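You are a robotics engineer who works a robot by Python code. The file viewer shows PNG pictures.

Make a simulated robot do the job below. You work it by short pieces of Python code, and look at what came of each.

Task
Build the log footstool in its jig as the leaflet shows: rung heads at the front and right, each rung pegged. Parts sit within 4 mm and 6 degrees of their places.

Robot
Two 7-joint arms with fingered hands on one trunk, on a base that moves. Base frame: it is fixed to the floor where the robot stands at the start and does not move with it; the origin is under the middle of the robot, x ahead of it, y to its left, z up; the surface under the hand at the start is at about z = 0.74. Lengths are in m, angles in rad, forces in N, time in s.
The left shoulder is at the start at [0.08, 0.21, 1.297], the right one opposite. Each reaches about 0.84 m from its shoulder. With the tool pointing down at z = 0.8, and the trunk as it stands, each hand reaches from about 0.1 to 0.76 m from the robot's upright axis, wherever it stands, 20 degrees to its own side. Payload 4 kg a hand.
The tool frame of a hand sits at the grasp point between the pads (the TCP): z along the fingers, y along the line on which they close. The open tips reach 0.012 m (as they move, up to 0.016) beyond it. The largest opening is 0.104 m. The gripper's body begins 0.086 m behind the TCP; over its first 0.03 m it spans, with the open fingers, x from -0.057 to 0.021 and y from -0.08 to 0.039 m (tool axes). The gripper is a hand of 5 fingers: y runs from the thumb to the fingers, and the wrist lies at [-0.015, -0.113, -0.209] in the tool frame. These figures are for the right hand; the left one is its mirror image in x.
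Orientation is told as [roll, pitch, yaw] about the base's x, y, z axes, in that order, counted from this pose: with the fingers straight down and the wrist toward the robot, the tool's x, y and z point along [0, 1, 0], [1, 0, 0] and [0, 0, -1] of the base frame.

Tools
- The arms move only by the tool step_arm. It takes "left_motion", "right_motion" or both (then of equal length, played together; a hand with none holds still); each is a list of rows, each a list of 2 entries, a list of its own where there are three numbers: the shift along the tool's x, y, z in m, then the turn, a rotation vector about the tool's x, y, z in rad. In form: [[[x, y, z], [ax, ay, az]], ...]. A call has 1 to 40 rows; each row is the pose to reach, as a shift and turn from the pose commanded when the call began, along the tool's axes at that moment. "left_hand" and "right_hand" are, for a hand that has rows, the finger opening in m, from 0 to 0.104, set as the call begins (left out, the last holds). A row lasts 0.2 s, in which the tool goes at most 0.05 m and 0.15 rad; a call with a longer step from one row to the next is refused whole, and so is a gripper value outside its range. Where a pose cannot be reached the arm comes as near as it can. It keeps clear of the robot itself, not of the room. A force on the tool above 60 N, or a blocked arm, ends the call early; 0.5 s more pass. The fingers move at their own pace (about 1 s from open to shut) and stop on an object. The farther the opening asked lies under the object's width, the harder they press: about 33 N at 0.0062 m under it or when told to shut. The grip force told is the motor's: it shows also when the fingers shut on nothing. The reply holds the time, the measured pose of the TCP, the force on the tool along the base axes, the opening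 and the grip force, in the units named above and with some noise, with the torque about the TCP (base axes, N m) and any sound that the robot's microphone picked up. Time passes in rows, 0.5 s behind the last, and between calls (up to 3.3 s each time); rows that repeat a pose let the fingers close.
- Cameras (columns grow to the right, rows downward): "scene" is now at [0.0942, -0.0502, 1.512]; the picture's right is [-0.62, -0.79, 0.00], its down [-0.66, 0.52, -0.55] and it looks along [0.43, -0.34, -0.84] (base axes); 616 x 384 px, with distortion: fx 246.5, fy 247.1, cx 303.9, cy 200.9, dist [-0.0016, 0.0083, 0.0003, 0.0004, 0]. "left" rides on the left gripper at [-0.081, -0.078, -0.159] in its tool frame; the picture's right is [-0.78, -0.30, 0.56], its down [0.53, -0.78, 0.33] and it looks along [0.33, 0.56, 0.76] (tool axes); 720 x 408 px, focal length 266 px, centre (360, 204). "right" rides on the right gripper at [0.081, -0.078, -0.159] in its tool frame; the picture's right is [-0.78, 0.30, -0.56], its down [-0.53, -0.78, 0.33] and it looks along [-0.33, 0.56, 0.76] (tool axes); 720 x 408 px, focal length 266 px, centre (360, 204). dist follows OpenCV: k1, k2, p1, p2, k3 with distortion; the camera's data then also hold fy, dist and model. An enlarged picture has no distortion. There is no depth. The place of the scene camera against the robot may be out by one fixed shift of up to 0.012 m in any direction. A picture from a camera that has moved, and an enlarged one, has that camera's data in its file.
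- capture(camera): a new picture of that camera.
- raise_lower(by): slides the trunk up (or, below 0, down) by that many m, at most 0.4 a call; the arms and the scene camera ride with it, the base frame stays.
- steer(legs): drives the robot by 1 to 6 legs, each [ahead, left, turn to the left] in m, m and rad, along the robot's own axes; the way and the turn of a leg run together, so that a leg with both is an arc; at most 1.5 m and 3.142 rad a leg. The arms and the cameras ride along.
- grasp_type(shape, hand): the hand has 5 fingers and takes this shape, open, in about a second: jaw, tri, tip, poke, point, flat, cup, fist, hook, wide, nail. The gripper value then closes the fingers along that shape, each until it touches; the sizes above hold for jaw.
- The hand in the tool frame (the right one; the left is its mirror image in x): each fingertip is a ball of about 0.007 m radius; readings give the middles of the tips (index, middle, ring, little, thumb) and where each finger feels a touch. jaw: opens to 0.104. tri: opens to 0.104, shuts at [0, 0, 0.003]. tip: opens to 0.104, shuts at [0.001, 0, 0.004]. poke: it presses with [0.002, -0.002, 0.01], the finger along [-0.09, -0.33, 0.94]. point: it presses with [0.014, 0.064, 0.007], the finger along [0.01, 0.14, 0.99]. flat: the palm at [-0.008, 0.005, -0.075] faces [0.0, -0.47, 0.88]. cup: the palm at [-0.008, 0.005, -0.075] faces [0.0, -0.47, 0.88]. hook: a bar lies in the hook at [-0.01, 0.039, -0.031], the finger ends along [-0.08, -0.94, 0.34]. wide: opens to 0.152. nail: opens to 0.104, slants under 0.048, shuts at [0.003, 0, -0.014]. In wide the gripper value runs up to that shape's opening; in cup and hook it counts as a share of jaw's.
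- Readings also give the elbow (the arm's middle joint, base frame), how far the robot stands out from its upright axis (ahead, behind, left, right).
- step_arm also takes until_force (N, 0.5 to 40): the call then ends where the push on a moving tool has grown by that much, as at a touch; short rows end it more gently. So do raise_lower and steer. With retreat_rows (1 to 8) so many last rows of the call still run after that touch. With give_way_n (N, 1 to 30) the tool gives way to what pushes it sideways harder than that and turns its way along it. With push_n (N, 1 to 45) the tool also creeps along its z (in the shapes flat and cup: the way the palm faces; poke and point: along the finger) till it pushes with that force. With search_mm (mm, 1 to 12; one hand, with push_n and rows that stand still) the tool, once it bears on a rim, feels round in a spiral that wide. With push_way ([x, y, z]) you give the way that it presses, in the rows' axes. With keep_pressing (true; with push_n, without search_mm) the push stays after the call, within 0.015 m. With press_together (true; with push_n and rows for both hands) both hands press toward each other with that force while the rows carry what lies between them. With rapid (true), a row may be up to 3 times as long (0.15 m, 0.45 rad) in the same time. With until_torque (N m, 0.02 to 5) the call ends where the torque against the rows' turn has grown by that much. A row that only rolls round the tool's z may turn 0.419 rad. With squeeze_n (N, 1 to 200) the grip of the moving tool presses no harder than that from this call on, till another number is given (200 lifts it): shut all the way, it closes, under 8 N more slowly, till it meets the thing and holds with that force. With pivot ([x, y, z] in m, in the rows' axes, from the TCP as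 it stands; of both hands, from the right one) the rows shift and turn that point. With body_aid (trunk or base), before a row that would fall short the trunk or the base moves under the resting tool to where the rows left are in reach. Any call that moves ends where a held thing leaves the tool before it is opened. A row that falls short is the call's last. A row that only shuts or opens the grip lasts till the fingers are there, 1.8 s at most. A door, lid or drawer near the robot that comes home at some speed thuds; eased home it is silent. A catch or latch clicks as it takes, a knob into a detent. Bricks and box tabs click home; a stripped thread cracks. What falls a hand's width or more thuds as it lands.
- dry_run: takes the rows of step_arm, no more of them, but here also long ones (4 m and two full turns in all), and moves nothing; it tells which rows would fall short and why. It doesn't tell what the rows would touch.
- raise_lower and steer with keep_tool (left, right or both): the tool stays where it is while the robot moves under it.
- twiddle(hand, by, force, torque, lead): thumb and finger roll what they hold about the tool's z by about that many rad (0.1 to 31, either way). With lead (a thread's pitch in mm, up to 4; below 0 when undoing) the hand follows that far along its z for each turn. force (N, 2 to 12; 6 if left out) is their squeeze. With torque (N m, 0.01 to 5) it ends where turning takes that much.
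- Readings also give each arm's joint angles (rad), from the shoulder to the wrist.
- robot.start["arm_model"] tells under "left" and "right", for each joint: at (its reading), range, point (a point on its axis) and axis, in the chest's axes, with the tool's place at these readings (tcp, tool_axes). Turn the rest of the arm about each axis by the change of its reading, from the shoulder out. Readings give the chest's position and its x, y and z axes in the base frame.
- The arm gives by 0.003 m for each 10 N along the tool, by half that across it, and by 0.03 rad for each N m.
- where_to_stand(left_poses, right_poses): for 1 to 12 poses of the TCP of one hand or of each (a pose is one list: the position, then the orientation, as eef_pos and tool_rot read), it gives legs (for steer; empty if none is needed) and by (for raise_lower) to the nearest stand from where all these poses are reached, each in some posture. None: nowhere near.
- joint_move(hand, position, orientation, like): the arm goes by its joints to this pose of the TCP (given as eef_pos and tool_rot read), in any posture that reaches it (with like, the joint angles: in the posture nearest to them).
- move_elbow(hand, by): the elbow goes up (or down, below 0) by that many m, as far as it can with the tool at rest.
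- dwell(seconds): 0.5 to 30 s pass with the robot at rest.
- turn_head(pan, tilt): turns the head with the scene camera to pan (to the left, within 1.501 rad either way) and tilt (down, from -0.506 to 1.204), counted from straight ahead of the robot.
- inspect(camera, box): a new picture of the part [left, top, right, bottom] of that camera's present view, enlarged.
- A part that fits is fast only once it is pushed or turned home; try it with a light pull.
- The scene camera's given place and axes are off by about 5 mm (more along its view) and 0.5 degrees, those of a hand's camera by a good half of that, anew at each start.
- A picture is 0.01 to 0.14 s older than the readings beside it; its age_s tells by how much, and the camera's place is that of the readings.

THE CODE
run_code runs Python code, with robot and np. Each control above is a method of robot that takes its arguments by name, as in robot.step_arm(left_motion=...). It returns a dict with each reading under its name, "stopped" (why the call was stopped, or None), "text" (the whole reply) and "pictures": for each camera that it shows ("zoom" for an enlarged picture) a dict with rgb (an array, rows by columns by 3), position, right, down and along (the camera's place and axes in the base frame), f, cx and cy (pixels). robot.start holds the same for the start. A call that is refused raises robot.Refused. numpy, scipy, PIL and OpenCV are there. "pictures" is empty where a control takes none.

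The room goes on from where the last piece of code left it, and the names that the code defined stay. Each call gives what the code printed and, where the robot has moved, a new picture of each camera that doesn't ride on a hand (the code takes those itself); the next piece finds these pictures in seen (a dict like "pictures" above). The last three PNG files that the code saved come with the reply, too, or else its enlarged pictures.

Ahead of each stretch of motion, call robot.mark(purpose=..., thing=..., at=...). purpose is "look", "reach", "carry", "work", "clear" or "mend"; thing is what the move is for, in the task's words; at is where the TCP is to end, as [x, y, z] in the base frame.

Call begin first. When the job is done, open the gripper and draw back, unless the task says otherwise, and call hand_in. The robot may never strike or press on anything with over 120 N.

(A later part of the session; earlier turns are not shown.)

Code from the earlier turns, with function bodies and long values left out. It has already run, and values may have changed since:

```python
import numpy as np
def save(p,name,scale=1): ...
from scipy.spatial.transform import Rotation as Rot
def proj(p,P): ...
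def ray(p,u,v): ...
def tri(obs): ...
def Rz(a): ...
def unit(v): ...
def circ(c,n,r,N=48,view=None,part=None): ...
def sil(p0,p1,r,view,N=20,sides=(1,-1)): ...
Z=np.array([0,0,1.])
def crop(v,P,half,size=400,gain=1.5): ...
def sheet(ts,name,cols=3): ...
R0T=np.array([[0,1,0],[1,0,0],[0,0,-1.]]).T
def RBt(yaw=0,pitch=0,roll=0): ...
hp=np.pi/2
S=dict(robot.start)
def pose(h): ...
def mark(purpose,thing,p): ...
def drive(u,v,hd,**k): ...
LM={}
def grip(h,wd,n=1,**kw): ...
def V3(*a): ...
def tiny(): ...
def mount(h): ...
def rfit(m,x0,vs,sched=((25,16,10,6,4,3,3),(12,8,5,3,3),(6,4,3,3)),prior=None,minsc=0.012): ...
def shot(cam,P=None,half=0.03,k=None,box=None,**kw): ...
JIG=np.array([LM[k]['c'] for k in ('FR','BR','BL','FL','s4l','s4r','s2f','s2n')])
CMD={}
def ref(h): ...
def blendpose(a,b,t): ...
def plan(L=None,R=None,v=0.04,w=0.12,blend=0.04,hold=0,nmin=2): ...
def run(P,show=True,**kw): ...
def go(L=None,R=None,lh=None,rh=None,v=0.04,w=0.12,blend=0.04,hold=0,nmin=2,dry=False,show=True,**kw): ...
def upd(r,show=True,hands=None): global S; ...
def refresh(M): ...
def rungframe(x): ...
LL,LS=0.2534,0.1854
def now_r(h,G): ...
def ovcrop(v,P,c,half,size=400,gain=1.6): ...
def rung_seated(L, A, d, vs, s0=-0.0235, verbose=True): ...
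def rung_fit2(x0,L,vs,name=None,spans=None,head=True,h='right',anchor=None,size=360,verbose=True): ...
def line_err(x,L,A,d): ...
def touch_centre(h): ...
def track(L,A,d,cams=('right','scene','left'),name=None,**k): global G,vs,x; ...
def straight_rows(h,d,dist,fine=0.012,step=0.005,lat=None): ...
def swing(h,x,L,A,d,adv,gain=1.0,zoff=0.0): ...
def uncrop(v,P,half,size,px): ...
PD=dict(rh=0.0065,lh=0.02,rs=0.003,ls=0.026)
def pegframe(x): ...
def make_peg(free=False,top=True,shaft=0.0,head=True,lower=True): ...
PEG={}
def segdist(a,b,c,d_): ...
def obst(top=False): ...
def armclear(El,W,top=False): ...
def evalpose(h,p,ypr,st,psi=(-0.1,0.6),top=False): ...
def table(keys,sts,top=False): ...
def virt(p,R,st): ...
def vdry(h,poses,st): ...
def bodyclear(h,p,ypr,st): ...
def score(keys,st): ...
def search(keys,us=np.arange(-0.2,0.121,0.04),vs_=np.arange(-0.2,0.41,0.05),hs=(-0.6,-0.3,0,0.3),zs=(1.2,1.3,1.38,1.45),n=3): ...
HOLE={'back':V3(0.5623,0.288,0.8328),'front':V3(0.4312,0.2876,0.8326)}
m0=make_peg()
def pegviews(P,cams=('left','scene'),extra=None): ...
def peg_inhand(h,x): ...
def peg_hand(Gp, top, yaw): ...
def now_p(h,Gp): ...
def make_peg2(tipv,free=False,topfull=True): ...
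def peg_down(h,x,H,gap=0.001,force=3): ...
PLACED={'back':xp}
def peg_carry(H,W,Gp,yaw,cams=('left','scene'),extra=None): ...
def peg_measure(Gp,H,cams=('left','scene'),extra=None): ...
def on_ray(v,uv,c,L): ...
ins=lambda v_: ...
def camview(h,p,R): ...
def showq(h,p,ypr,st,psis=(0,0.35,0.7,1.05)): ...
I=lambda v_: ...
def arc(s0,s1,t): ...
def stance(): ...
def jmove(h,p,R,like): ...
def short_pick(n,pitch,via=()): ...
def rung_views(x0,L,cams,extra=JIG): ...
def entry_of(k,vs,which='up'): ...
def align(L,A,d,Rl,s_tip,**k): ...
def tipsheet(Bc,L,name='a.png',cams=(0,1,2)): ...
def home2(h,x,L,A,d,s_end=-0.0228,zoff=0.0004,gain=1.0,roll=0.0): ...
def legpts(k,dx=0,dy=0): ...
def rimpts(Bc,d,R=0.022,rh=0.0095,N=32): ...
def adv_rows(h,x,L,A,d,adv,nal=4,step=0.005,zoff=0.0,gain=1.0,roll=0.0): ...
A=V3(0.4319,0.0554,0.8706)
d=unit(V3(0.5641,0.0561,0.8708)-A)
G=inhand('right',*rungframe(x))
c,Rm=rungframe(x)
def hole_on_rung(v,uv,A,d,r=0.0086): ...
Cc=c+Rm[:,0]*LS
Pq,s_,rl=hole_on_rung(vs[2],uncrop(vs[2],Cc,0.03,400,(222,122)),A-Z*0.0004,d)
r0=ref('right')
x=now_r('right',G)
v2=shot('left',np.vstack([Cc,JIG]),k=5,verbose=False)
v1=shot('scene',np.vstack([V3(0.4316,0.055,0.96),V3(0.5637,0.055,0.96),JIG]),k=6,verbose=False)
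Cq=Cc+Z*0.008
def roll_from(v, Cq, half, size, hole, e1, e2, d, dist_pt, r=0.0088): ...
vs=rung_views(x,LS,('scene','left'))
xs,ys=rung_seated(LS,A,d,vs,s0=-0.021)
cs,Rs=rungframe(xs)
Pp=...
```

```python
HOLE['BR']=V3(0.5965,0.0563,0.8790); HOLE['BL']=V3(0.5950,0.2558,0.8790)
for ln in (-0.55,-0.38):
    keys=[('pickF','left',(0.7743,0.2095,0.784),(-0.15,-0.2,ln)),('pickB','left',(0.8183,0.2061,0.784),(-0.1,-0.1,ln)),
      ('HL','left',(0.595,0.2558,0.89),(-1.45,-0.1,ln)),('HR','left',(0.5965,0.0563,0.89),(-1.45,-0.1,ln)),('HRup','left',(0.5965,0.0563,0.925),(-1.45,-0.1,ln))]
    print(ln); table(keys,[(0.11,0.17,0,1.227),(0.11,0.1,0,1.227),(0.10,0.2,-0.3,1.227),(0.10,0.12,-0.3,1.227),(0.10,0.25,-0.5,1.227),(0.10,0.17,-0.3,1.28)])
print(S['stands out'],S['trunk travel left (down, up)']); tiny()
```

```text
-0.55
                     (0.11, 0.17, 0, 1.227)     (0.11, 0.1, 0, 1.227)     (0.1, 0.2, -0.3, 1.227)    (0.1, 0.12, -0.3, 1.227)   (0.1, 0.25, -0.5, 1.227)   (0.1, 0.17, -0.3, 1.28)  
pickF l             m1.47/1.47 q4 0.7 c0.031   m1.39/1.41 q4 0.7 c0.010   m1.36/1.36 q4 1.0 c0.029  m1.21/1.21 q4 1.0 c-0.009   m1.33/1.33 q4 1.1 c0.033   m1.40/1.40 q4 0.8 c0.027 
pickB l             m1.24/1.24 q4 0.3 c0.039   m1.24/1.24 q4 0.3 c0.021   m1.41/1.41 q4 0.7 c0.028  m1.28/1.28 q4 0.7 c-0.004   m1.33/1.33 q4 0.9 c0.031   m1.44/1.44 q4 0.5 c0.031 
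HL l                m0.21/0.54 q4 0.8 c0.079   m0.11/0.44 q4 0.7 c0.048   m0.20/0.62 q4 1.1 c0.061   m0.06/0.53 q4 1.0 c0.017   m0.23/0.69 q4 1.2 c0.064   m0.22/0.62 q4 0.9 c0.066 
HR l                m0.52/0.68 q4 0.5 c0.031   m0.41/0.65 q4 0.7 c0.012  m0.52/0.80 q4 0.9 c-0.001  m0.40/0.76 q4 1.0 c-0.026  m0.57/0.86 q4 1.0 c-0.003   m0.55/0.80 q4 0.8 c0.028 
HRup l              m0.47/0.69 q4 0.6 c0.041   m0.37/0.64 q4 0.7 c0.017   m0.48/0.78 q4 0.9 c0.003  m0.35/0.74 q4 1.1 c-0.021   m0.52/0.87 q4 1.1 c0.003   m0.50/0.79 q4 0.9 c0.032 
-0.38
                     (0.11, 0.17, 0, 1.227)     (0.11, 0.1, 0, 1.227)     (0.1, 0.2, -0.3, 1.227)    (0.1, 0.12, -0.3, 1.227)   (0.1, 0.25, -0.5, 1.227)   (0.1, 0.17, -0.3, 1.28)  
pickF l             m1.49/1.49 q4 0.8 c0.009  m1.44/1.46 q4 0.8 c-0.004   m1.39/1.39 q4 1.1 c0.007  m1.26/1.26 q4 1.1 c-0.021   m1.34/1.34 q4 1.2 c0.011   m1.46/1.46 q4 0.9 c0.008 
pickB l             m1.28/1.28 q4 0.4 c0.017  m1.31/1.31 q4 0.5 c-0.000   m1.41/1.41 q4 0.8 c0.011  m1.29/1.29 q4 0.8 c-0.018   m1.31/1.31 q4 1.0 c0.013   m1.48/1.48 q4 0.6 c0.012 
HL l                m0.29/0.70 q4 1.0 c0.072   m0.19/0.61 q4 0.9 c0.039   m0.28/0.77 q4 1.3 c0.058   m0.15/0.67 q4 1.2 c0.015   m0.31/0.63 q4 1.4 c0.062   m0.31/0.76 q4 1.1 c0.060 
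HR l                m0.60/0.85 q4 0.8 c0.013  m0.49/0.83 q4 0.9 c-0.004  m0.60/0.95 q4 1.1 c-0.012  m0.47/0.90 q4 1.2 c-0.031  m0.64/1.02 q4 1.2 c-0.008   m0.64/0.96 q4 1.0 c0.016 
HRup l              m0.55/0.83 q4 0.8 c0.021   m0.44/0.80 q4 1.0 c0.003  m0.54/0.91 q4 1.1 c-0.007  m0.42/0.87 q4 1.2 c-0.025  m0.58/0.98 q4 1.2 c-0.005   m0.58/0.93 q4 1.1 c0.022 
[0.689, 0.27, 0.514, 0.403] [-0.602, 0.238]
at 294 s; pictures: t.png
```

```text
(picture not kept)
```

```python
def sc2(keys,st,top=False,psi=(0.0,0.7)):
    m=9;q4=9;c=9
    for n,h,p,ypr in keys:
        e=evalpose(h,p,ypr,st,psi=psi,top=top)
        if e is None: return None
        m=min(m,e[0]); q4=min(q4,e[1]); c=min(c,e[2])
    return m,q4,c
for ln in (-0.55,-0.45):
    keys=[('pickF','left',(0.7743,0.2095,0.784),(-0.15,-0.2,ln)),('pickB','left',(0.8183,0.2061,0.784),(-0.1,-0.1,ln)),
      ('HL','left',(0.595,0.2558,0.89),(-1.45,-0.1,ln)),('HR','left',(0.5965,0.0563,0.89),(-1.45,-0.1,ln)),('HRup','left',(0.5965,0.0563,0.925),(-1.45,-0.1,ln))]
    res_=[]
    for hd,u_ in ((0,0.11),(-0.15,0.105),(-0.3,0.10),(-0.45,0.09),(-0.6,0.09)):
        for v_ in (0.15,0.2,0.25,0.3,0.35):
            for z_ in (1.227,1.27,1.32):
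                s=sc2(keys,(u_,v_,hd,z_))
                if s: res_.append((min(s[0]*0.15,(s[1]-0.25)*0.15,s[2]),np.round(s,3),(u_,v_,hd,z_)))
    res_.sort(key=lambda t:-t[0]); print(ln)
    for r_ in res_[:8]: print(r_)
tiny()
```

```text
-0.55
(np.float64(0.038528442220660375), array([0.469, 0.531, 0.039]), (0.09, 0.3, -0.45, 1.27))
(np.float64(0.038019139611085245), array([0.524, 0.629, 0.038]), (0.09, 0.35, -0.6, 1.27))
(np.float64(0.03538141579728651), array([0.405, 0.486, 0.038]), (0.09, 0.25, -0.6, 1.32))
(np.float64(0.035003781077386616), array([0.502, 0.483, 0.036]), (0.09, 0.35, -0.45, 1.227))
(np.float64(0.03223228085942419), array([0.449, 0.506, 0.032]), (0.1, 0.3, -0.3, 1.227))
(np.float64(0.030526212555619048), array([0.415, 0.454, 0.037]), (0.1, 0.25, -0.3, 1.27))
(np.float64(0.030498651897364646), array([0.386, 0.453, 0.034]), (0.105, 0.25, -0.15, 1.227))
(np.float64(0.02879022001956906), array([0.316, 0.499, 0.029]), (0.09, 0.2, -0.6, 1.32))
-0.45
(np.float64(0.03589458840492217), array([0.582, 0.673, 0.036]), (0.09, 0.35, -0.6, 1.27))
(np.float64(0.033539834942940175), array([0.529, 0.579, 0.034]), (0.09, 0.3, -0.45, 1.27))
(np.float64(0.033391709391648275), array([0.56 , 0.496, 0.033]), (0.09, 0.3, -0.6, 1.32))
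(np.float64(0.03237917029406852), array([0.555, 0.646, 0.032]), (0.09, 0.35, -0.45, 1.227))
(np.float64(0.030009356965980352), array([0.443, 0.51 , 0.03 ]), (0.105, 0.25, -0.15, 1.227))
(np.float64(0.029908072412841172), array([0.476, 0.517, 0.03 ]), (0.1, 0.25, -0.3, 1.27))
(np.float64(0.02918724190488385), array([0.503, 0.623, 0.029]), (0.1, 0.3, -0.3, 1.227))
(np.float64(0.027482057821752236), array([0.61 , 0.433, 0.039]), (0.09, 0.35, -0.45, 1.27))
at 294 s; pictures: t.png
```

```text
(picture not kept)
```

```python
STP=(0.09,0.30,-0.45,1.27); s0=stance()
def vis_clear(o,Pt):
    out=1
    for k in ('FR','BR','BL','FL'):
        c=LM[k]['c']; ts=np.linspace(0,1,400)[:,None]; Q=o+(Pt-o)*ts; rr=np.hypot(Q[:,0]-c[0],Q[:,1]-c[1]); R_=np.where(Q[:,2]<0.945,0.022,np.where(Q[:,2]<0.976,0.011,-1)); out=min(out,(rr-R_).min())
    return out
res_=[]
for u_ in (0.44,0.47,0.5,0.53):
  for v_ in (-0.10,-0.13,-0.16):
    for z_ in (0.92,0.96,1.0):
      for yaw in (0.6,0.8,1.0,1.2):
        for pt_ in (0,-0.3,-0.5):
          for rl in (-0.3,0,0.3):
            R_=RBt(yaw,pt_,rl); cv=camview('right',V3(u_,v_,z_),R_); Hs=np.array([HOLE['BR'],HOLE['BL'],HOLE['BL']+Z*0.05]); uv=proj(cv,Hs)
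            if (uv[:,0]<25).any() or (uv[:,1]<15).any() or (uv[:,0]>380).any(): continue
            vc=min(vis_clear(cv['position'],H) for H in Hs[:2])
            if vc<0.0045: continue
            e=evalpose('right',(u_,v_,z_),(yaw,pt_,rl),STP)
            if e is None or e[1]<0.5 or e[0]<0.2: continue
            q=HOLE['BR']-cv['position']; res_.append((round(float(np.degrees(np.arctan2(-q[2],np.hypot(q[0],q[1]))))),round(float(np.degrees(np.arctan2(q[1],q[0])))),round(vc,4),(u_,v_,z_,yaw,pt_,rl),np.round(uv[:2]).tolist(),np.round(e[:2],2)))
res_.sort(key=lambda t:t[0]); print(len(res_))
for r_ in res_[:25]: print(r_)
pl=pose('left')[0]; rel=Rz(-s0[2])@(pl-V3(s0[0],s0[1],0))
for t in np.linspace(0,1,9):
    b,hd=arc(s0,STP,t); print(np.round(b,3),round(hd,2),np.round(b+Rz(hd)@rel,3))
tiny()
```

```text
5
(37, 55, np.float64(0.0046), (0.53, -0.13, 1.0, 1.2, -0.3, 0), [[322.0, 185.0], [313.0, 109.0]], array([0.22, 0.57]))
(41, 55, np.float64(0.0046), (0.53, -0.13, 1.0, 0.8, -0.3, 0.3), [[302.0, 188.0], [260.0, 114.0]], array([0.3 , 0.58]))
(42, 57, np.float64(0.0051), (0.53, -0.16, 1.0, 1.2, 0, 0), [[350.0, 133.0], [350.0, 43.0]], array([0.22, 0.62]))
(44, 55, np.float64(0.0046), (0.5, -0.16, 1.0, 0.8, 0, 0.3), [[329.0, 130.0], [286.0, 46.0]], array([0.21, 0.65]))
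(48, 57, np.float64(0.0052), (0.53, -0.13, 1.0, 0.8, 0, 0.3), [[319.0, 148.0], [274.0, 57.0]], array([0.26, 0.62]))
[-0.08  -0.153  0.   ] 0.49 [0.323 0.391 0.915]
[-0.083 -0.091  0.   ] 0.38 [0.381 0.402 0.915]
[-0.079 -0.028  0.   ] 0.26 [0.44  0.407 0.915]
[-0.068  0.034  0.   ] 0.14 [0.499 0.404 0.915]
[-0.05   0.094  0.   ] 0.02 [0.557 0.395 0.915]
[-0.024  0.151  0.   ] -0.1 [0.614 0.379 0.915]
[0.008 0.205 0.   ] -0.21 [0.668 0.356 0.915]
[0.046 0.255 0.   ] -0.33 [0.72  0.327 0.915]
[0.09 0.3  0.  ] -0.45 [0.767 0.293 0.915]
at 294 s; pictures: t.png
```

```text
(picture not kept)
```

```python
STP=(0.10,0.25,-0.3,1.26)
res_=[]
for u_ in (0.47,0.5,0.53,0.55):
  for v_ in (-0.10,-0.13,-0.16,-0.19):
    for z_ in (0.92,0.96,1.0):
      for yaw in (0.6,0.8,1.0,1.2):
        for pt_ in (0,-0.3,-0.5):
          for rl in (-0.3,0,0.3):
            R_=RBt(yaw,pt_,rl); cv=camview('right',V3(u_,v_,z_),R_); Hs=np.array([HOLE['BR'],HOLE['BL'],HOLE['BL']+Z*0.05]); uv=proj(cv,Hs)
            if (uv[:,0]<25).any() or (uv[:,1]<15).any() or (uv[:,0]>380).any(): continue
            vc=min(vis_clear(cv['position'],H) for H in Hs[:2])
            if vc<0.0045: continue
            e=evalpose('right',(u_,v_,z_),(yaw,pt_,rl),STP)
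            if e is None or e[1]<0.5 or e[0]<0.2: continue
            q=HOLE['BR']-cv['position']; res_.append((round(float(np.degrees(np.arctan2(-q[2],np.hypot(q[0],q[1]))))),round(float(np.degrees(np.arctan2(q[1],q[0])))),round(vc,4),(u_,v_,z_,yaw,pt_,rl),np.round(uv[:2]).tolist(),np.round(e[:2],2)))
res_.sort(key=lambda t:t[0]); print(len(res_))
for r_ in res_[:25]: print(r_)
ln=-0.47
keys=[('pickF','left',(0.7743,0.2095,0.784),(-0.15,-0.2,ln)),('pickB','left',(0.8183,0.2061,0.784),(-0.1,-0.1,ln)),('pickB2','left',(0.8183,0.2061,0.784),(-0.4,-0.2,ln)),('pickF2','left',(0.7743,0.2095,0.784),(-0.5,-0.2,ln)),
      ('HL','left',(0.595,0.2558,0.89),(-1.45,-0.15,ln)),('HR','left',(0.5965,0.0563,0.89),(-1.45,-0.15,ln)),('HRup','left',(0.5965,0.0563,0.925),(-1.45,-0.15,ln)),
      ('bB','left',(0.64,0.153,0.76),(0,0.35,0)),('bB2','left',(0.64,0.153,0.76),(0,0.2,-0.4)),('bBpl','left',(0.497,0.2555,0.96),(-hp,0.35,0)),('bBpl2','left',(0.497,0.2555,1.0),(-hp,0.2,-0.4))]
table(keys,[STP,(0.09,0.3,-0.45,1.27)])
tiny()
```

```text
124
(17, 57, np.float64(0.0051), (0.55, -0.19, 0.92, 1.2, -0.5, -0.3), [[297.0, 118.0], [277.0, 50.0]], array([0.41, 0.74]))
(20, 57, np.float64(0.0051), (0.53, -0.19, 0.92, 1.0, -0.5, 0), [[299.0, 132.0], [266.0, 69.0]], array([0.35, 0.7 ]))
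(21, 56, np.float64(0.0049), (0.5, -0.19, 0.92, 0.8, -0.5, 0.3), [[307.0, 150.0], [262.0, 100.0]], array([0.26, 0.64]))
(21, 59, np.float64(0.0057), (0.53, -0.16, 0.92, 1.2, -0.5, 0), [[331.0, 161.0], [309.0, 103.0]], array([0.23, 0.59]))
(21, 59, np.float64(0.0059), (0.55, -0.19, 0.92, 1.0, -0.5, 0), [[287.0, 127.0], [256.0, 63.0]], array([0.37, 0.6 ]))
(22, 56, np.float64(0.0049), (0.53, -0.13, 0.92, 1.2, -0.5, 0), [[336.0, 173.0], [312.0, 110.0]], array([0.27, 0.76]))
(22, 57, np.float64(0.0051), (0.55, -0.16, 0.92, 1.0, -0.5, 0), [[293.0, 139.0], [260.0, 71.0]], array([0.41, 0.77]))
(22, 57, np.float64(0.0051), (0.55, -0.19, 0.96, 1.2, -0.5, -0.3), [[277.0, 135.0], [261.0, 65.0]], array([0.39, 0.85]))
(23, 57, np.float64(0.0051), (0.5, -0.19, 0.92, 1.2, -0.3, 0), [[363.0, 132.0], [344.0, 68.0]], array([0.2 , 0.79]))
(23, 56, np.float64(0.0047), (0.53, -0.19, 0.92, 0.6, -0.5, 0.3), [[253.0, 140.0], [192.0, 81.0]], array([0.46, 0.78]))
(23, 59, np.float64(0.0058), (0.55, -0.13, 0.92, 1.2, -0.5, 0), [[325.0, 167.0], [303.0, 104.0]], array([0.29, 0.65]))
(24, 57, np.float64(0.0053), (0.53, -0.16, 0.92, 0.8, -0.5, 0.3), [[297.0, 158.0], [252.0, 102.0]], array([0.33, 0.67]))
(24, 61, np.float64(0.0063), (0.53, -0.19, 0.92, 1.2, -0.3, 0), [[347.0, 124.0], [332.0, 59.0]], array([0.24, 0.63]))
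(24, 56, np.float64(0.0049), (0.55, -0.1, 0.92, 1.2, -0.5, 0), [[329.0, 181.0], [305.0, 111.0]], array([0.34, 0.8 ]))
(24, 60, np.float64(0.0061), (0.55, -0.16, 0.92, 0.8, -0.5, 0.3), [[285.0, 156.0], [241.0, 99.0]], array([0.35, 0.56]))
(24, 58, np.float64(0.0056), (0.55, -0.19, 0.92, 0.6, -0.5, 0.3), [[240.0, 139.0], [179.0, 79.0]], array([0.48, 0.69]))
(25, 60, np.float64(0.006), (0.53, -0.13, 0.92, 1.0, -0.5, 0.3), [[334.0, 177.0], [300.0, 122.0]], array([0.22, 0.55]))
(25, 57, np.float64(0.0051), (0.53, -0.19, 0.96, 1.0, -0.5, 0), [[285.0, 152.0], [256.0, 87.0]], array([0.32, 0.81]))
(25, 56, np.float64(0.0047), (0.55, -0.16, 0.92, 0.6, -0.5, 0.3), [[251.0, 151.0], [186.0, 86.0]], array([0.53, 0.85]))
(26, 57, np.float64(0.0051), (0.5, -0.19, 0.92, 0.8, -0.3, 0.3), [[318.0, 120.0], [272.0, 59.0]], array([0.28, 0.77]))
(26, 56, np.float64(0.0049), (0.5, -0.19, 0.96, 0.8, -0.5, 0.3), [[299.0, 171.0], [258.0, 119.0]], array([0.23, 0.76]))
(26, 57, np.float64(0.0051), (0.53, -0.1, 0.92, 1.0, -0.5, 0.3), [[341.0, 189.0], [303.0, 128.0]], array([0.27, 0.71]))
(26, 58, np.float64(0.0055), (0.53, -0.16, 0.92, 1.2, -0.3, 0), [[350.0, 137.0], [334.0, 67.0]], array([0.27, 0.79]))
(26, 58, np.float64(0.0053), (0.55, -0.13, 0.92, 0.8, -0.5, 0.3), [[293.0, 168.0], [246.0, 106.0]], array([0.4 , 0.73]))
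(26, 61, np.float64(0.0064), (0.55, -0.16, 0.92, 1.2, -0.3, 0), [[339.0, 131.0], [325.0, 61.0]], array([0.29, 0.68]))
                    (0.1, 0.25, -0.3, 1.26)    (0.09, 0.3, -0.45, 1.27) 
pickF l             m1.55/1.55 q4 0.9 c0.029   m1.56/1.56 q4 0.9 c0.034 
pickB l             m1.45/1.45 q4 0.6 c0.040   m1.48/1.48 q4 0.6 c0.047 
pickB2 l            m1.31/1.31 q4 0.3 c0.073   m1.35/1.35 q4 0.3 c0.079 
pickF2 l            m1.34/1.34 q4 0.6 c0.068   m1.38/1.38 q4 0.6 c0.075 
HL l                m0.37/0.76 q4 1.1 c0.101   m0.44/0.80 q4 1.1 c0.116 
HR l                m0.70/0.90 q4 0.8 c0.026   m0.76/0.94 q4 0.7 c0.031 
HRup l              m0.65/0.90 q4 0.8 c0.045   m0.71/0.93 q4 0.8 c0.050 
bB l               m0.76/0.93 q4 0.9 c-0.015  m0.79/0.94 q4 0.8 c-0.009 
bB2 l              m1.13/1.18 q4 1.2 c-0.050  m1.16/1.19 q4 1.1 c-0.050 
bBpl l              m0.08/0.66 q4 1.9 c0.073   m0.12/0.67 q4 1.9 c0.087 
bBpl2 l             m0.02/0.72 q4 1.7 c0.072   m0.08/0.77 q4 1.7 c0.088
at 294 s; pictures: t.png
```

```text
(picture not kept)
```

```python
s0=stance(); pk,Rk=virt(V3(0.53,-0.165,0.94),RBt(0.9,-0.45,0.15),STP); print(pk,Rot.from_matrix(Rk@R0T.T).as_euler('ZYX'))
rel=Rz(-s0[2])@(pk-V3(s0[0],s0[1],0)); pl=pose('left')[0]; rell=Rz(-s0[2])@(pl-V3(s0[0],s0[1],0))
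for t in np.linspace(0,1,5):
    b,hd=arc(s0,STP,t); print(np.round(b,3),round(hd,2),np.round(b+Rz(hd)@rel,3),np.round(b+Rz(hd)@rell,3))
r0=ref('right'); W=[(r0[0]+V3(-0.036,0,0.006),r0[1],0.015),(V3(0.365,-0.07,0.895),RBt(1.62,-0.2,-0.55),0.05),(pk,Rk)]
r=go(R=W,dry=True)
if 'every row is in reach' in r['text']:
    mark('clear','short rung',pk); P=plan(R=W,v=0.03); P['right']=[r0]+P['right']; run(P,right_hand=0.038); print(S['right_joint angles'])
tiny()
```

```text
[ 0.5173 -0.1378  0.9067] [ 1.6939 -0.45    0.15  ]
[-0.08  -0.153  0.   ] 0.49 [ 0.517 -0.138  0.907] [0.323 0.391 0.915]
[-0.066 -0.041  0.   ] 0.3 [ 0.522 -0.144  0.907] [0.436 0.413 0.915]
[-0.031  0.066  0.   ] 0.1 [ 0.526 -0.15   0.907] [0.552 0.412 0.915]
[0.026 0.165 0.   ] -0.1 [ 0.529 -0.157  0.907] [0.665 0.389 0.915]
[0.1  0.25 0.  ] -0.3 [ 0.53  -0.165  0.907] [0.771 0.344 0.915]
dry 13 rows: every row is in reach
right 
t=299.4  
   r [ 0.5183 -0.1401  0.9074] ypr [ 1.693 -0.447  0.148] F [-0.3 -0.4 -0.4] M [-0.01  0.01  0.01] w 0.0386 g 0.0 elb [ 0.29 -0.37  1.01]
     off target (mm) [ 1.  -2.3  0.7]
[0.768, 0.833, -0.527, 0.86, 1.485, -1.712, -1.443]
at 299 s; pictures: scene, t.png
```

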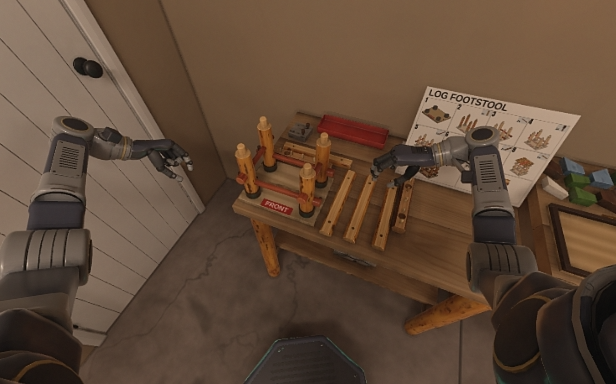

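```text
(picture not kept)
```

```python
vr=shot('right',box=[0,0,480,408],k=5,verbose=False); vsn=shot('scene',np.vstack([JIG,V3(0.40,0.255,0.98),V3(0.56,0.255,0.98)]),k=6,verbose=False); vl=shot('left',np.vstack([JIG,V3(0.40,0.255,0.87),V3(0.40,0.055,0.87)]),k=4,verbose=False)
print([len(v['M']['obs']) for v in (vr,vsn,vl)])
def ringH(H): return circ(H-Z*0.0003,Z,0.0037,N=12)[0]
sheet([ovcrop(vr,ringH(HOLE['BR']),HOLE['BR'],0.025,400,2.2),ovcrop(vr,ringH(HOLE['BL']),HOLE['BL'],0.025,400,2.2),crop(vl,V3(0.405,0.2553,0.87),0.035,400,2),crop(vl,V3(0.405,0.0553,0.87),0.035,400,2),crop(vsn,V3(0.5,0.155,0.87),0.17,400,1.6),crop(vr,V3(0.5,0.155,0.87),0.2,400,1.6)],'a.png')
save(vr,'b.png',1) if False else None
```

```text
[4, 9, 3]
at 299 s; pictures: a.png
```

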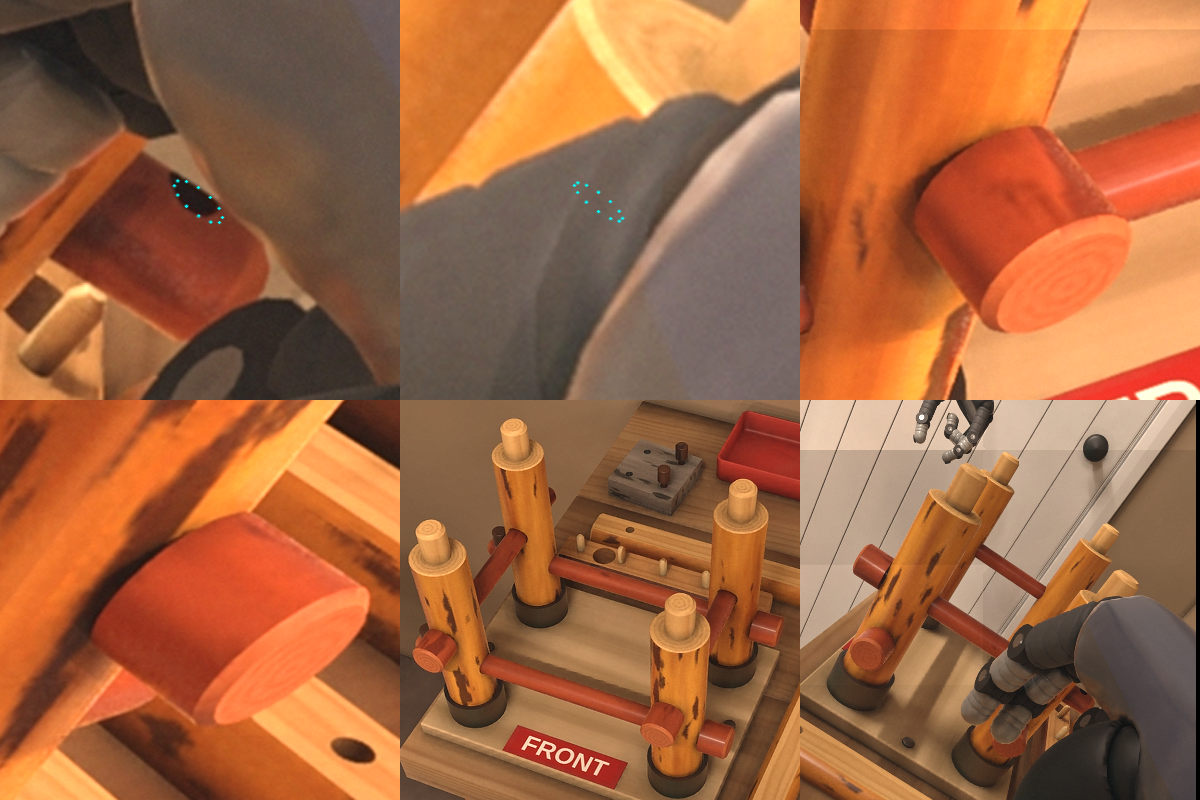

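```python
mark('reach','peg',V3(0.771,0.344,0.95))
upd(robot.raise_lower(by=float(STP[3]-stance()[3])),False); drive(*STP[:3]); CMD['left']=CMD['right']=None
vr=shot('right',box=[0,0,480,408],k=5,verbose=False); vsn=shot('scene',np.vstack([JIG,V3(0.40,0.255,0.98),V3(0.83,0.2,0.8)]),k=6,verbose=False); vl=shot('left',box=[100,0,720,408],k=4,verbose=False)
print([len(v['M']['obs']) for v in (vr,vsn,vl)])
sheet([ovcrop(vr,ringH(HOLE['BR']),HOLE['BR'],0.025,400,2.2),ovcrop(vr,ringH(HOLE['BL']),HOLE['BL'],0.025,400,2.2),ovcrop(vl,ringH(HOLE['BR']),HOLE['BR'],0.025,400,2.2),ovcrop(vl,ringH(HOLE['BL']),HOLE['BL'],0.025,400,2.2),crop(vsn,V3(0.79,0.21,0.78),0.06,400,1.8),crop(vl,V3(0.79,0.21,0.78),0.06,400,1.8)],'a.png')
save(robot.capture(camera='left')['pictures']['left'],'b.png',1)
```

```text
t=303.1  
   l [0.7658 0.3529 0.9469] ypr [-0.832  0.    -0.572] F [1.  0.3 0.6] M [ 0.03  0.01 -0.02] w 0.0292 g 0.1 elb [0.47 0.52 1.11]
   r [ 0.5296 -0.1606  0.9403] ypr [ 0.911 -0.446  0.15 ] F [-0.4  0.2  0.6] M [ 0.03 -0.03  0.03] w 0.0386 g 0.0 elb [ 0.21 -0.16  1.04]
stance [ 0.099   0.2522 -0.2881  1.2584]
[7, 8, 6]
at 303 s; pictures: scene, a.png, b.png
```

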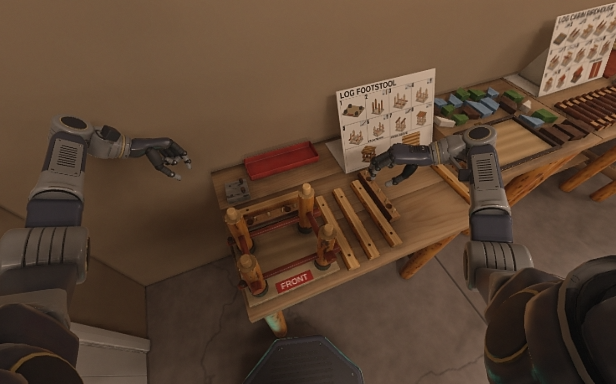

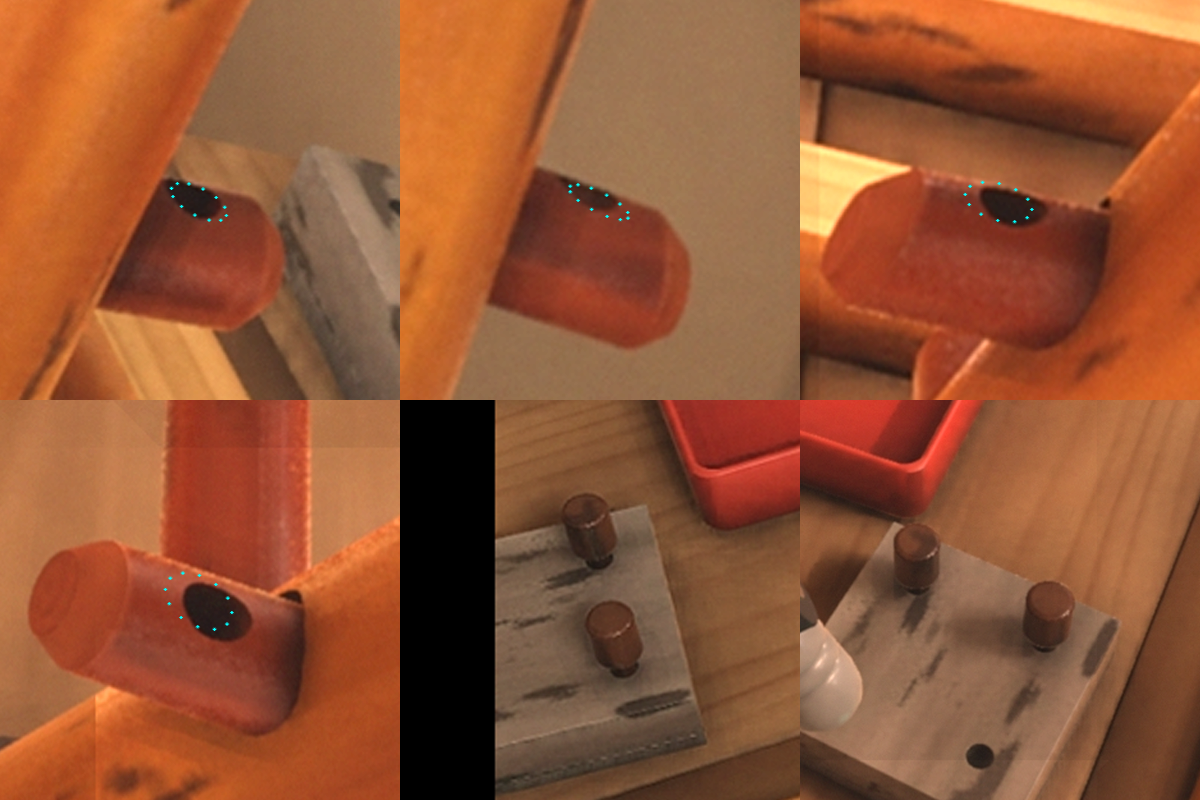

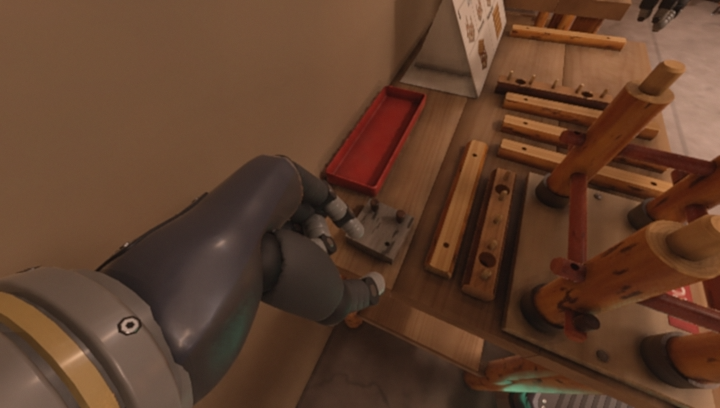

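```python
for k,a_,b_ in (('BR',(194,199),(213,206)),('BL',(193,194),(217,212))):
    H=HOLE[k]; Ph,er=tri([(vr,*uncrop(vr,H,0.025,400,a_)),(vl,*uncrop(vl,H,0.025,400,b_))]); print(k,Ph,er,H); HOLE[k+'_m']=Ph
for k in ('FRp','BRp'):
    xx=rfit(m0,PEG[k],[vsn,vl],sched=((8,5,3,3),),prior=[.002]*3+[.03,.03]); print(k,xx,PEG[k]); PEG[k+'2']=xx
print({k:np.round(LM[k]['c'],4).tolist() for k in LM if not LM[k].get('gone')})
sheet([ovcrop(v,np.vstack([m0(PEG[k+'2'],v)[0] for k in ('FRp','BRp')]),V3(0.796,0.208,0.78),0.04,450,2) for v in (vsn,vl)]+[crop(vl,V3(0.665,0.24,0.755),0.06,450,2.0),crop(vl,V3(0.66,0.15,0.755),0.14,450,2.0),crop(vr,V3(0.66,0.03,0.755),0.06,450,2.0),crop(vsn,V3(0.66,0.15,0.755),0.14,450,2.0)],'a.png')
```

```text
BR [0.5953 0.0565 0.8789] [0.0004 0.0004] [0.5965 0.0563 0.879 ]
BL [0.5938 0.2567 0.8793] [0.0005 0.0005] [0.595  0.2558 0.879 ]
  inliers [(47, 50), (38, 50)]
FRp [ 0.775   0.2093  0.7887  0.0056 -0.0021] [ 0.7743  0.2095  0.789   0.006  -0.0077]
  inliers [(45, 50), (38, 50)]
BRp [0.8191 0.2059 0.7886 0.0029 0.0168] [ 0.8183  0.2061  0.789  -0.0014 -0.0027]
{'s1f': [0.6189, -0.0339, 0.7613], 's1n': [0.419, -0.0288, 0.7611], 's2f': [0.6252, -0.1104, 0.7613], 's2n': [0.4253, -0.105, 0.7611], 's3f': [0.6334, -0.1923, 0.7613], 's3n': [0.4334, -0.1929, 0.7612], 's4r': [0.6986, 0.0177, 0.7613], 's4l': [0.6983, 0.2178, 0.7613], 'bBr': [0.6426, 0.0898, 0.7712], 'bAf': [0.59, -0.246, 0.7713], 'bAn': [0.458, -0.2464, 0.7712], 'FR': [0.4316, 0.0551, 0.7841], 'BR': [0.5637, 0.0556, 0.7841], 'BL': [0.5628, 0.2555, 0.7841], 'FL': [0.4309, 0.2553, 0.7841], 'bBl': [0.6422, 0.2219, 0.7712], 's5f': [0.6668, -0.5432, 0.7612], 's5n': [0.4715, -0.5585, 0.7612]}
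at 303 s; pictures: a.png
```

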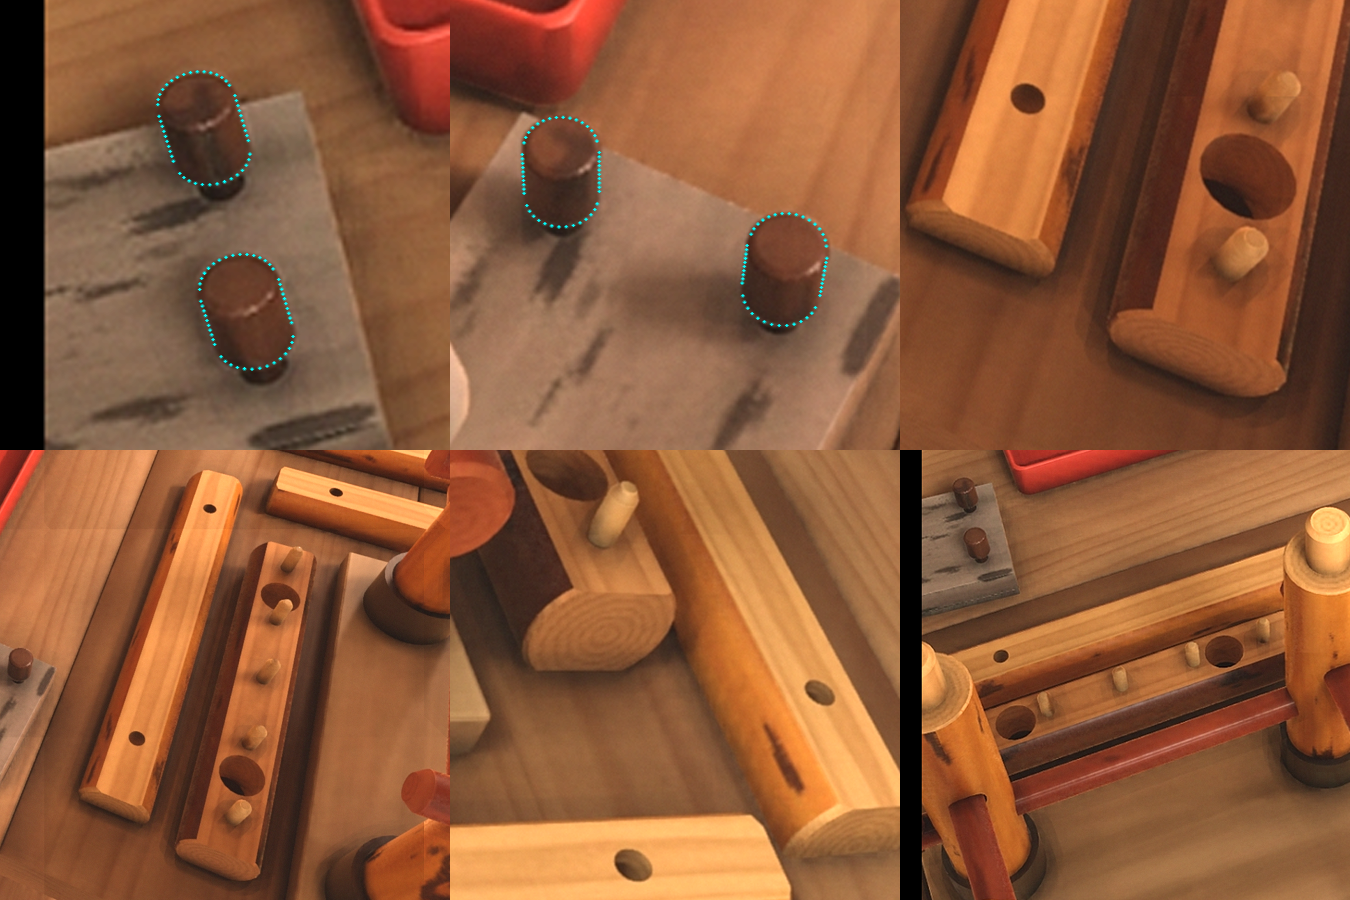

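```python
LN=-0.47; GP=V3(0,-0.0005,0.003)
for k in ('BR','BL'): HOLE[k]=HOLE[k+'_m']
def peg_approach(key,yaw,via=()):
    global pgp,Rgp
    top=PEG[key+'2'][:3]; Rgp=RBt(yaw,-0.11,LN); pgp=top-Z*0.0072-Rgp@GP; mark('reach','peg',pgp)
    go(L=list(via)+[(pgp+Z*0.055,Rgp,0.02),(pgp+Z*0.024,Rgp)],lh=0.026,v=0.03)
    vh=shot('left',box=[250,60,720,408],k=5,verbose=False); vs_=shot('scene',np.vstack([top,JIG]),k=6,verbose=False)
    xx=rfit(m0,PEG[key+'2'],[vh,vs_],sched=((8,5,3,3),),prior=[.002]*3+[.02,.02]); 
    # the hand's own place from its camera
    t,Rm=mount('left'); Rc=np.c_[vh['right'],vh['down'],vh['along']]; Rh=Rc@Rm.T; ph=vh['position']-Rh@t
    print('marks',len(vh['M']['obs']),len(vs_['M']['obs']),'peg',xx,'hand by camera',ph,'by arm',pose('left')[0])
    sheet([ovcrop(vh,m0(xx,vh)[0],xx[:3],0.03,450,2),ovcrop(vs_,m0(xx,vs_)[0],xx[:3],0.05,450,2)],'a.png')
    return xx,ph,Rh
xx,ph,Rh=peg_approach('FRp',-0.55); print(S['left_joint angles']); print(Rh.T@(xx[:3]-Z*0.0072-ph)-GP-Rh.T@V3(0,0,-0.024))
```

```text
t=305.6  
   l [0.774  0.2073 0.809 ] ypr [-0.55  -0.11  -0.471] F [-0.9 -0.2  0.5] M [-0.03  0.    0.  ] w 0.0278 g 0.0 elb [0.43 0.45 1.04]
     off target (mm) [-1.8 -3.1  0.8]
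  inliers [(25, 50), (36, 50)]
marks 6 8 peg [ 0.7753  0.2095  0.789  -0.0011  0.0715] hand by camera [0.7736 0.2071 0.8105] by arm [0.774  0.2073 0.809 ]
[0.339, 0.808, -0.572, 0.557, 1.274, -0.81, -0.625]
[ 0.0048  0.0001 -0.0001]
at 306 s; pictures: scene, a.png
```

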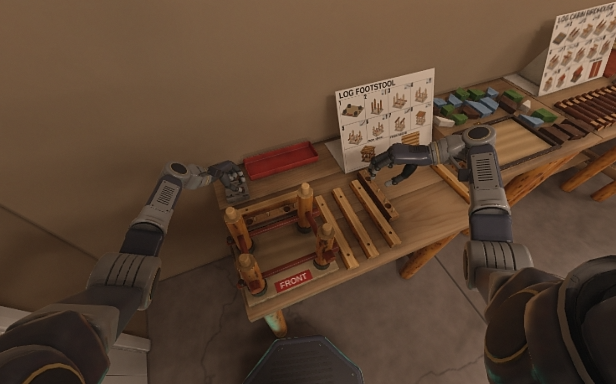

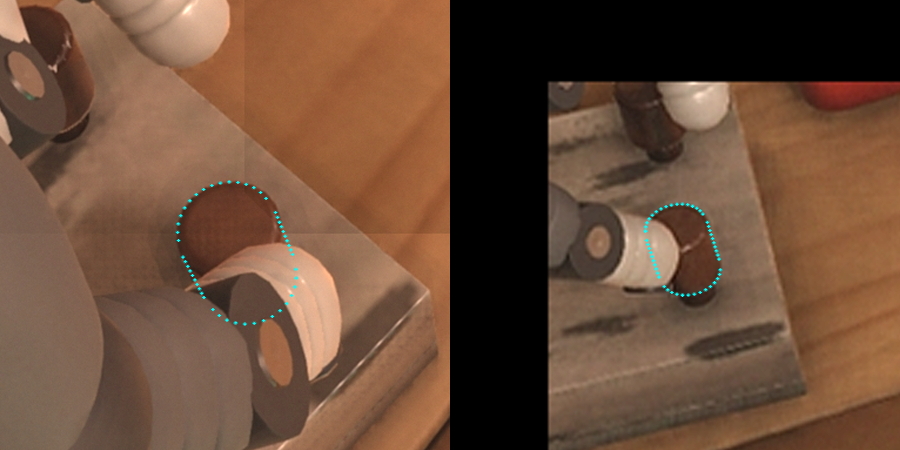

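```python
def peg_descend(key,ph):
    p,R=pose('left'); off=(p-ph)*V3(1,1,0.5); tgt=pgp+off
    go(L=[(tgt+Z*0.012,Rgp,0.005),(tgt,Rgp)],v=0.008,until_force=3)
    p,R=pose('left'); e=R.T@(PEG[key+'2'][:3]-Z*0.0072+off-p)-GP; print('peg minus pinch point (tool, mm)',np.round(e*1000,1))
    vh=shot('left',box=[300,100,720,408],k=5,verbose=False); sheet([crop(vh,p,0.03,500,2)],'a.png'); return e,tgt
e,tgt=peg_descend('FRp',ph)
```

```text
t=307.9  
   l [0.777  0.2103 0.7835] ypr [-0.55  -0.11  -0.471] F [ 1.9  1.1 -0.5] M [-0.02 -0.03  0.01] w 0.0278 g 0.0 elb [0.44 0.44 1.04]
     off target (mm) [ 0.7 -0.4  0. ]
peg minus pinch point (tool, mm) [-0.1 -0.8 -0. ]
at 308 s; pictures: scene, a.png
```

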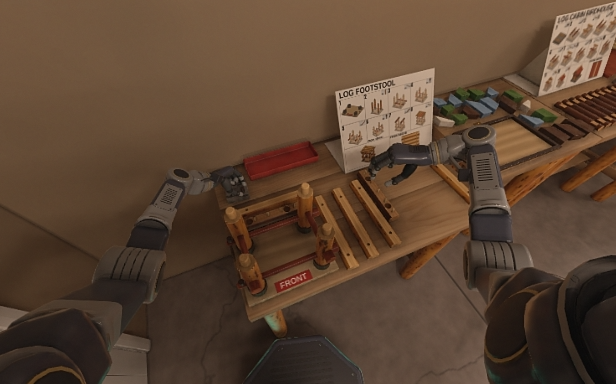

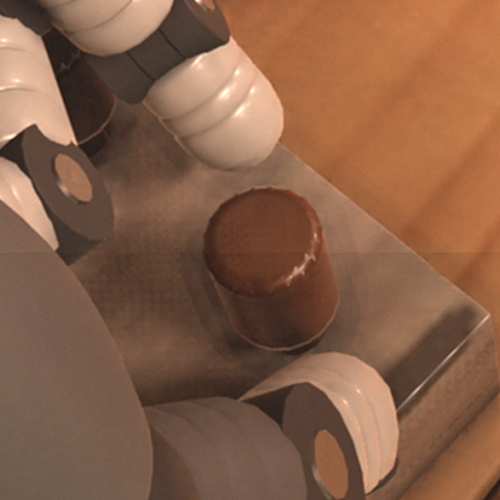

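```python
grip('left',0.0,squeeze_n=9)
def peg_held(key):
    vh=shot('left',box=[300,100,720,408],k=5,verbose=False); vs_=shot('scene',np.vstack([PEG[key][:3],JIG]),k=6,verbose=False)
    m=make_peg2([]); xx=rfit(m,PEG[key+'2'],[vh,vs_],sched=((8,5,3,3),),prior=[.002]*3+[.05,.05],minsc=0.008)
    sheet([ovcrop(vh,m(xx,vh)[0],xx[:3],0.025,450,2),ovcrop(vs_,m(xx,vs_)[0],xx[:3],0.04,450,2)],'a.png'); print(xx); return xx
xx=peg_held('FRp'); Gp=peg_inhand('left',xx); print(Gp)
H=HOLE['BR']; pt,Rt=peg_hand(Gp,H+Z*0.049,-1.5); print(pt,Rot.from_matrix(Rt@R0T.T).as_euler('ZYX'))
p,R=ref('left')
W=[(p+Z*0.05,R,0.012),(V3(0.69,0.11,0.905),blendpose((p,R),(pt,Rt),0.8)[1],0.03),(pt+V3(0.022,0,0.004),Rt,0.012),(pt,Rt)]
go(L=W+[(pt-Z*0.035,Rt)],dry=True)
```

```text
t=309.2  {'left_mean force': [0.1, -0.23, -0.07], 'left_touch': [[-0.0012, 0.0062, 0.0031], None, None, None, [0.0003, -0.0066, 0.0023]]}
   l [0.777  0.2103 0.7833] ypr [-0.55  -0.108 -0.471] F [ 0.1 -0.2  0.7] M [ 0.02 -0.01  0.02] w 0.0129 g 8.8 elb [0.44 0.44 1.04]
  inliers [(26, 34), (27, 34)]
[ 0.7746  0.2094  0.7895  0.0042 -0.0027]
(array([-0.0047, -0.001 , -0.0047]), array([-0.4556,  0.1077, -0.8836]))
[0.5974 0.055  0.9217] [-1.4993 -0.1079 -0.4761]
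dry 14 rows: every row is in reach
left
at 309 s; pictures: scene, a.png
```

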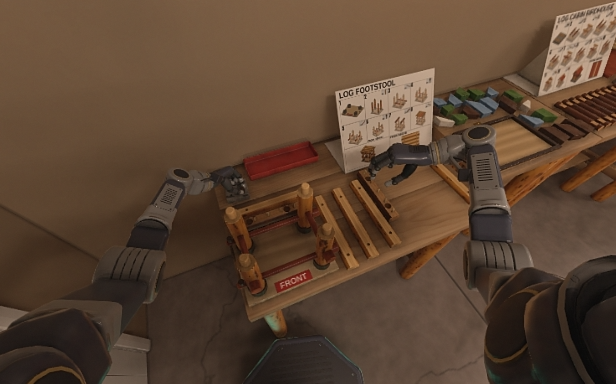

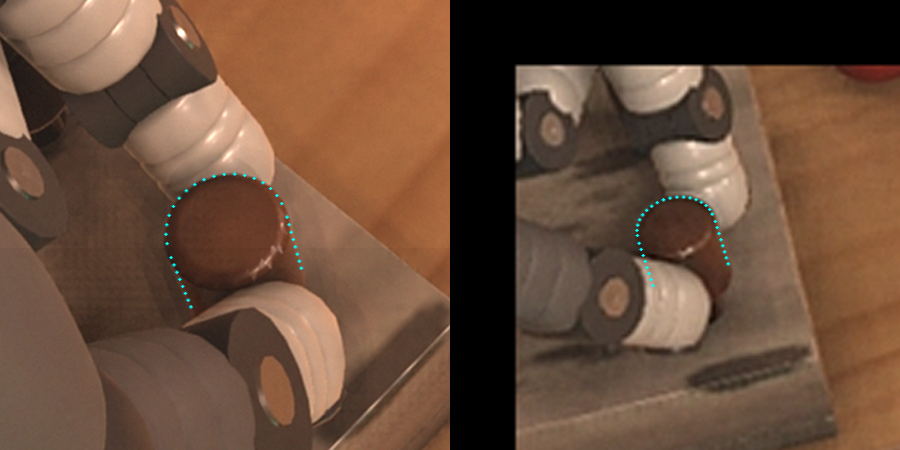

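```python
def ypr_of(R): return Rot.from_matrix(R@R0T.T).as_euler('ZYX')
def pathclear(h,poses,top=False,psi=(0.1,0.7)):
    out=[]
    for p_,R_ in poses:
        e=evalpose(h,p_,ypr_of(R_),stance(),psi=psi,top=top); out.append((np.nan,np.nan) if e is None else (e[2],e[0]))
    return np.round(np.array(out).T,3)
Pl=plan(L=W,v=0.03)['left']; pc=pathclear('left',Pl); print(pc)
def peg_meas2(Gp,H,name='a.png'):
    x0=now_p('left',Gp); vh=shot('left',box=[200,0,720,408],k=5,verbose=False); vr=shot('right',box=[60,0,420,330],k=6,verbose=False); vs=[vh,vr]
    print('marks',[len(v['M']['obs']) for v in vs]); m=make_peg2(vs[1:])
    x=rfit(m,x0,vs,sched=((10,6,4,3,3),(5,3,3)),prior=[.002]*3+[.15,.15],minsc=0.008); c,a=pegframe(x); print(x0,x,'tip-hole',np.round((c-a*PD['L']-H)*1000,1))
    sheet([crop(v,H+Z*0.022,0.034,450,2.3) for v in vs]+[ovcrop(v,np.vstack([m(x,v)[0],ringH(H)]),H+Z*0.022,0.034,450,2.3) for v in vs],name,2); return x,vs
if np.nanmin(pc[0])>0.015:
    mark('carry','peg',pt-Z*0.032); i0=[i for i,q in enumerate(Pl) if q[0][2]>p[2]+0.016][0]
    run({'left':[(p+Z*0.003,R),(p+Z*0.010,R)]+Pl[i0:]})
    xp,vs=peg_meas2(Gp,H)
else: tiny()
```

```text
[[0.087 0.09  0.095 0.093 0.09  0.088 0.086 0.086 0.088 0.085 0.078 0.072 0.066 0.058 0.056]
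 [1.271 1.26  1.217 1.132 1.051 0.971 0.892 0.816 0.742 0.689 0.668 0.653 0.647 0.659 0.664]]
t=312.9  {'left_touch': [[-0.0015, 0.0071, 0.0033], None, None, None, [-0.0009, -0.0077, 0.0032]]}
   l [0.5961 0.0536 0.9217] ypr [-1.495 -0.107 -0.475] F [ 0.   0.6 -1. ] M [-0.05 -0.05 -0.01] w 0.0134 g 9.3 elb [0.46 0.39 1.07]
     off target (mm) [-1.3 -1.4 -0. ]
marks [8, 5]
  inliers [(11, 34), (32, 76)]
[ 0.5939  0.0551  0.9279  0.001  -0.001 ] [ 0.5944  0.0543  0.9278 -0.013  -0.0017] tip-hole [-0.8 -2.7  8.9]
at 313 s; pictures: scene, a.png
```

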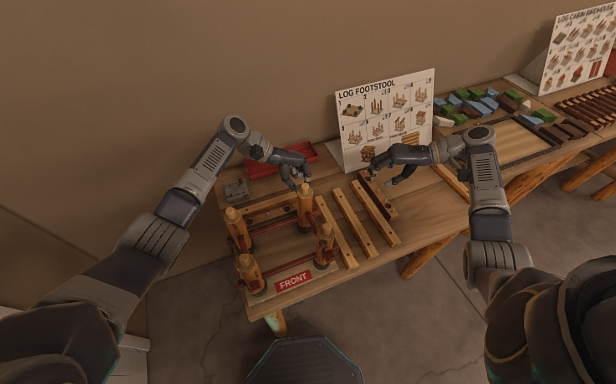

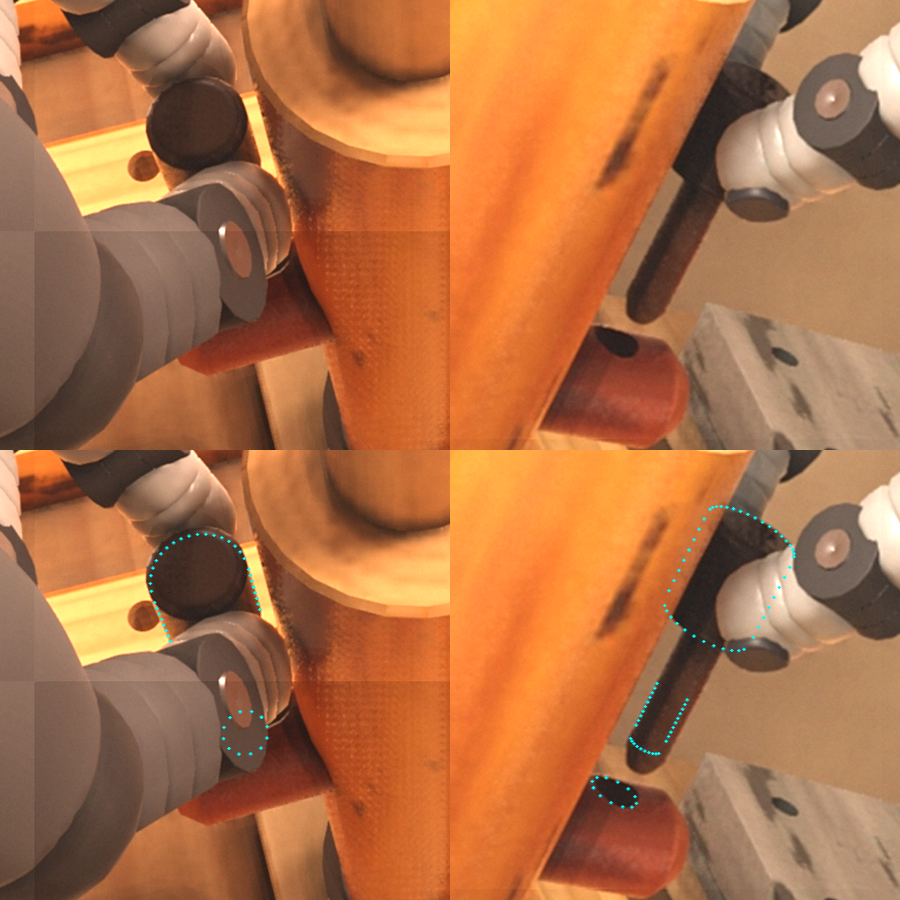

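```python
Ct=V3(0.5944,0.0545,0.924); Cs=H+Z*0.025
sheet([crop(vs[0],Ct,0.015,700,2.8),crop(vs[1],Cs,0.032,700,3.0)],'a.png')
```

```text
at 313 s; pictures: a.png
```

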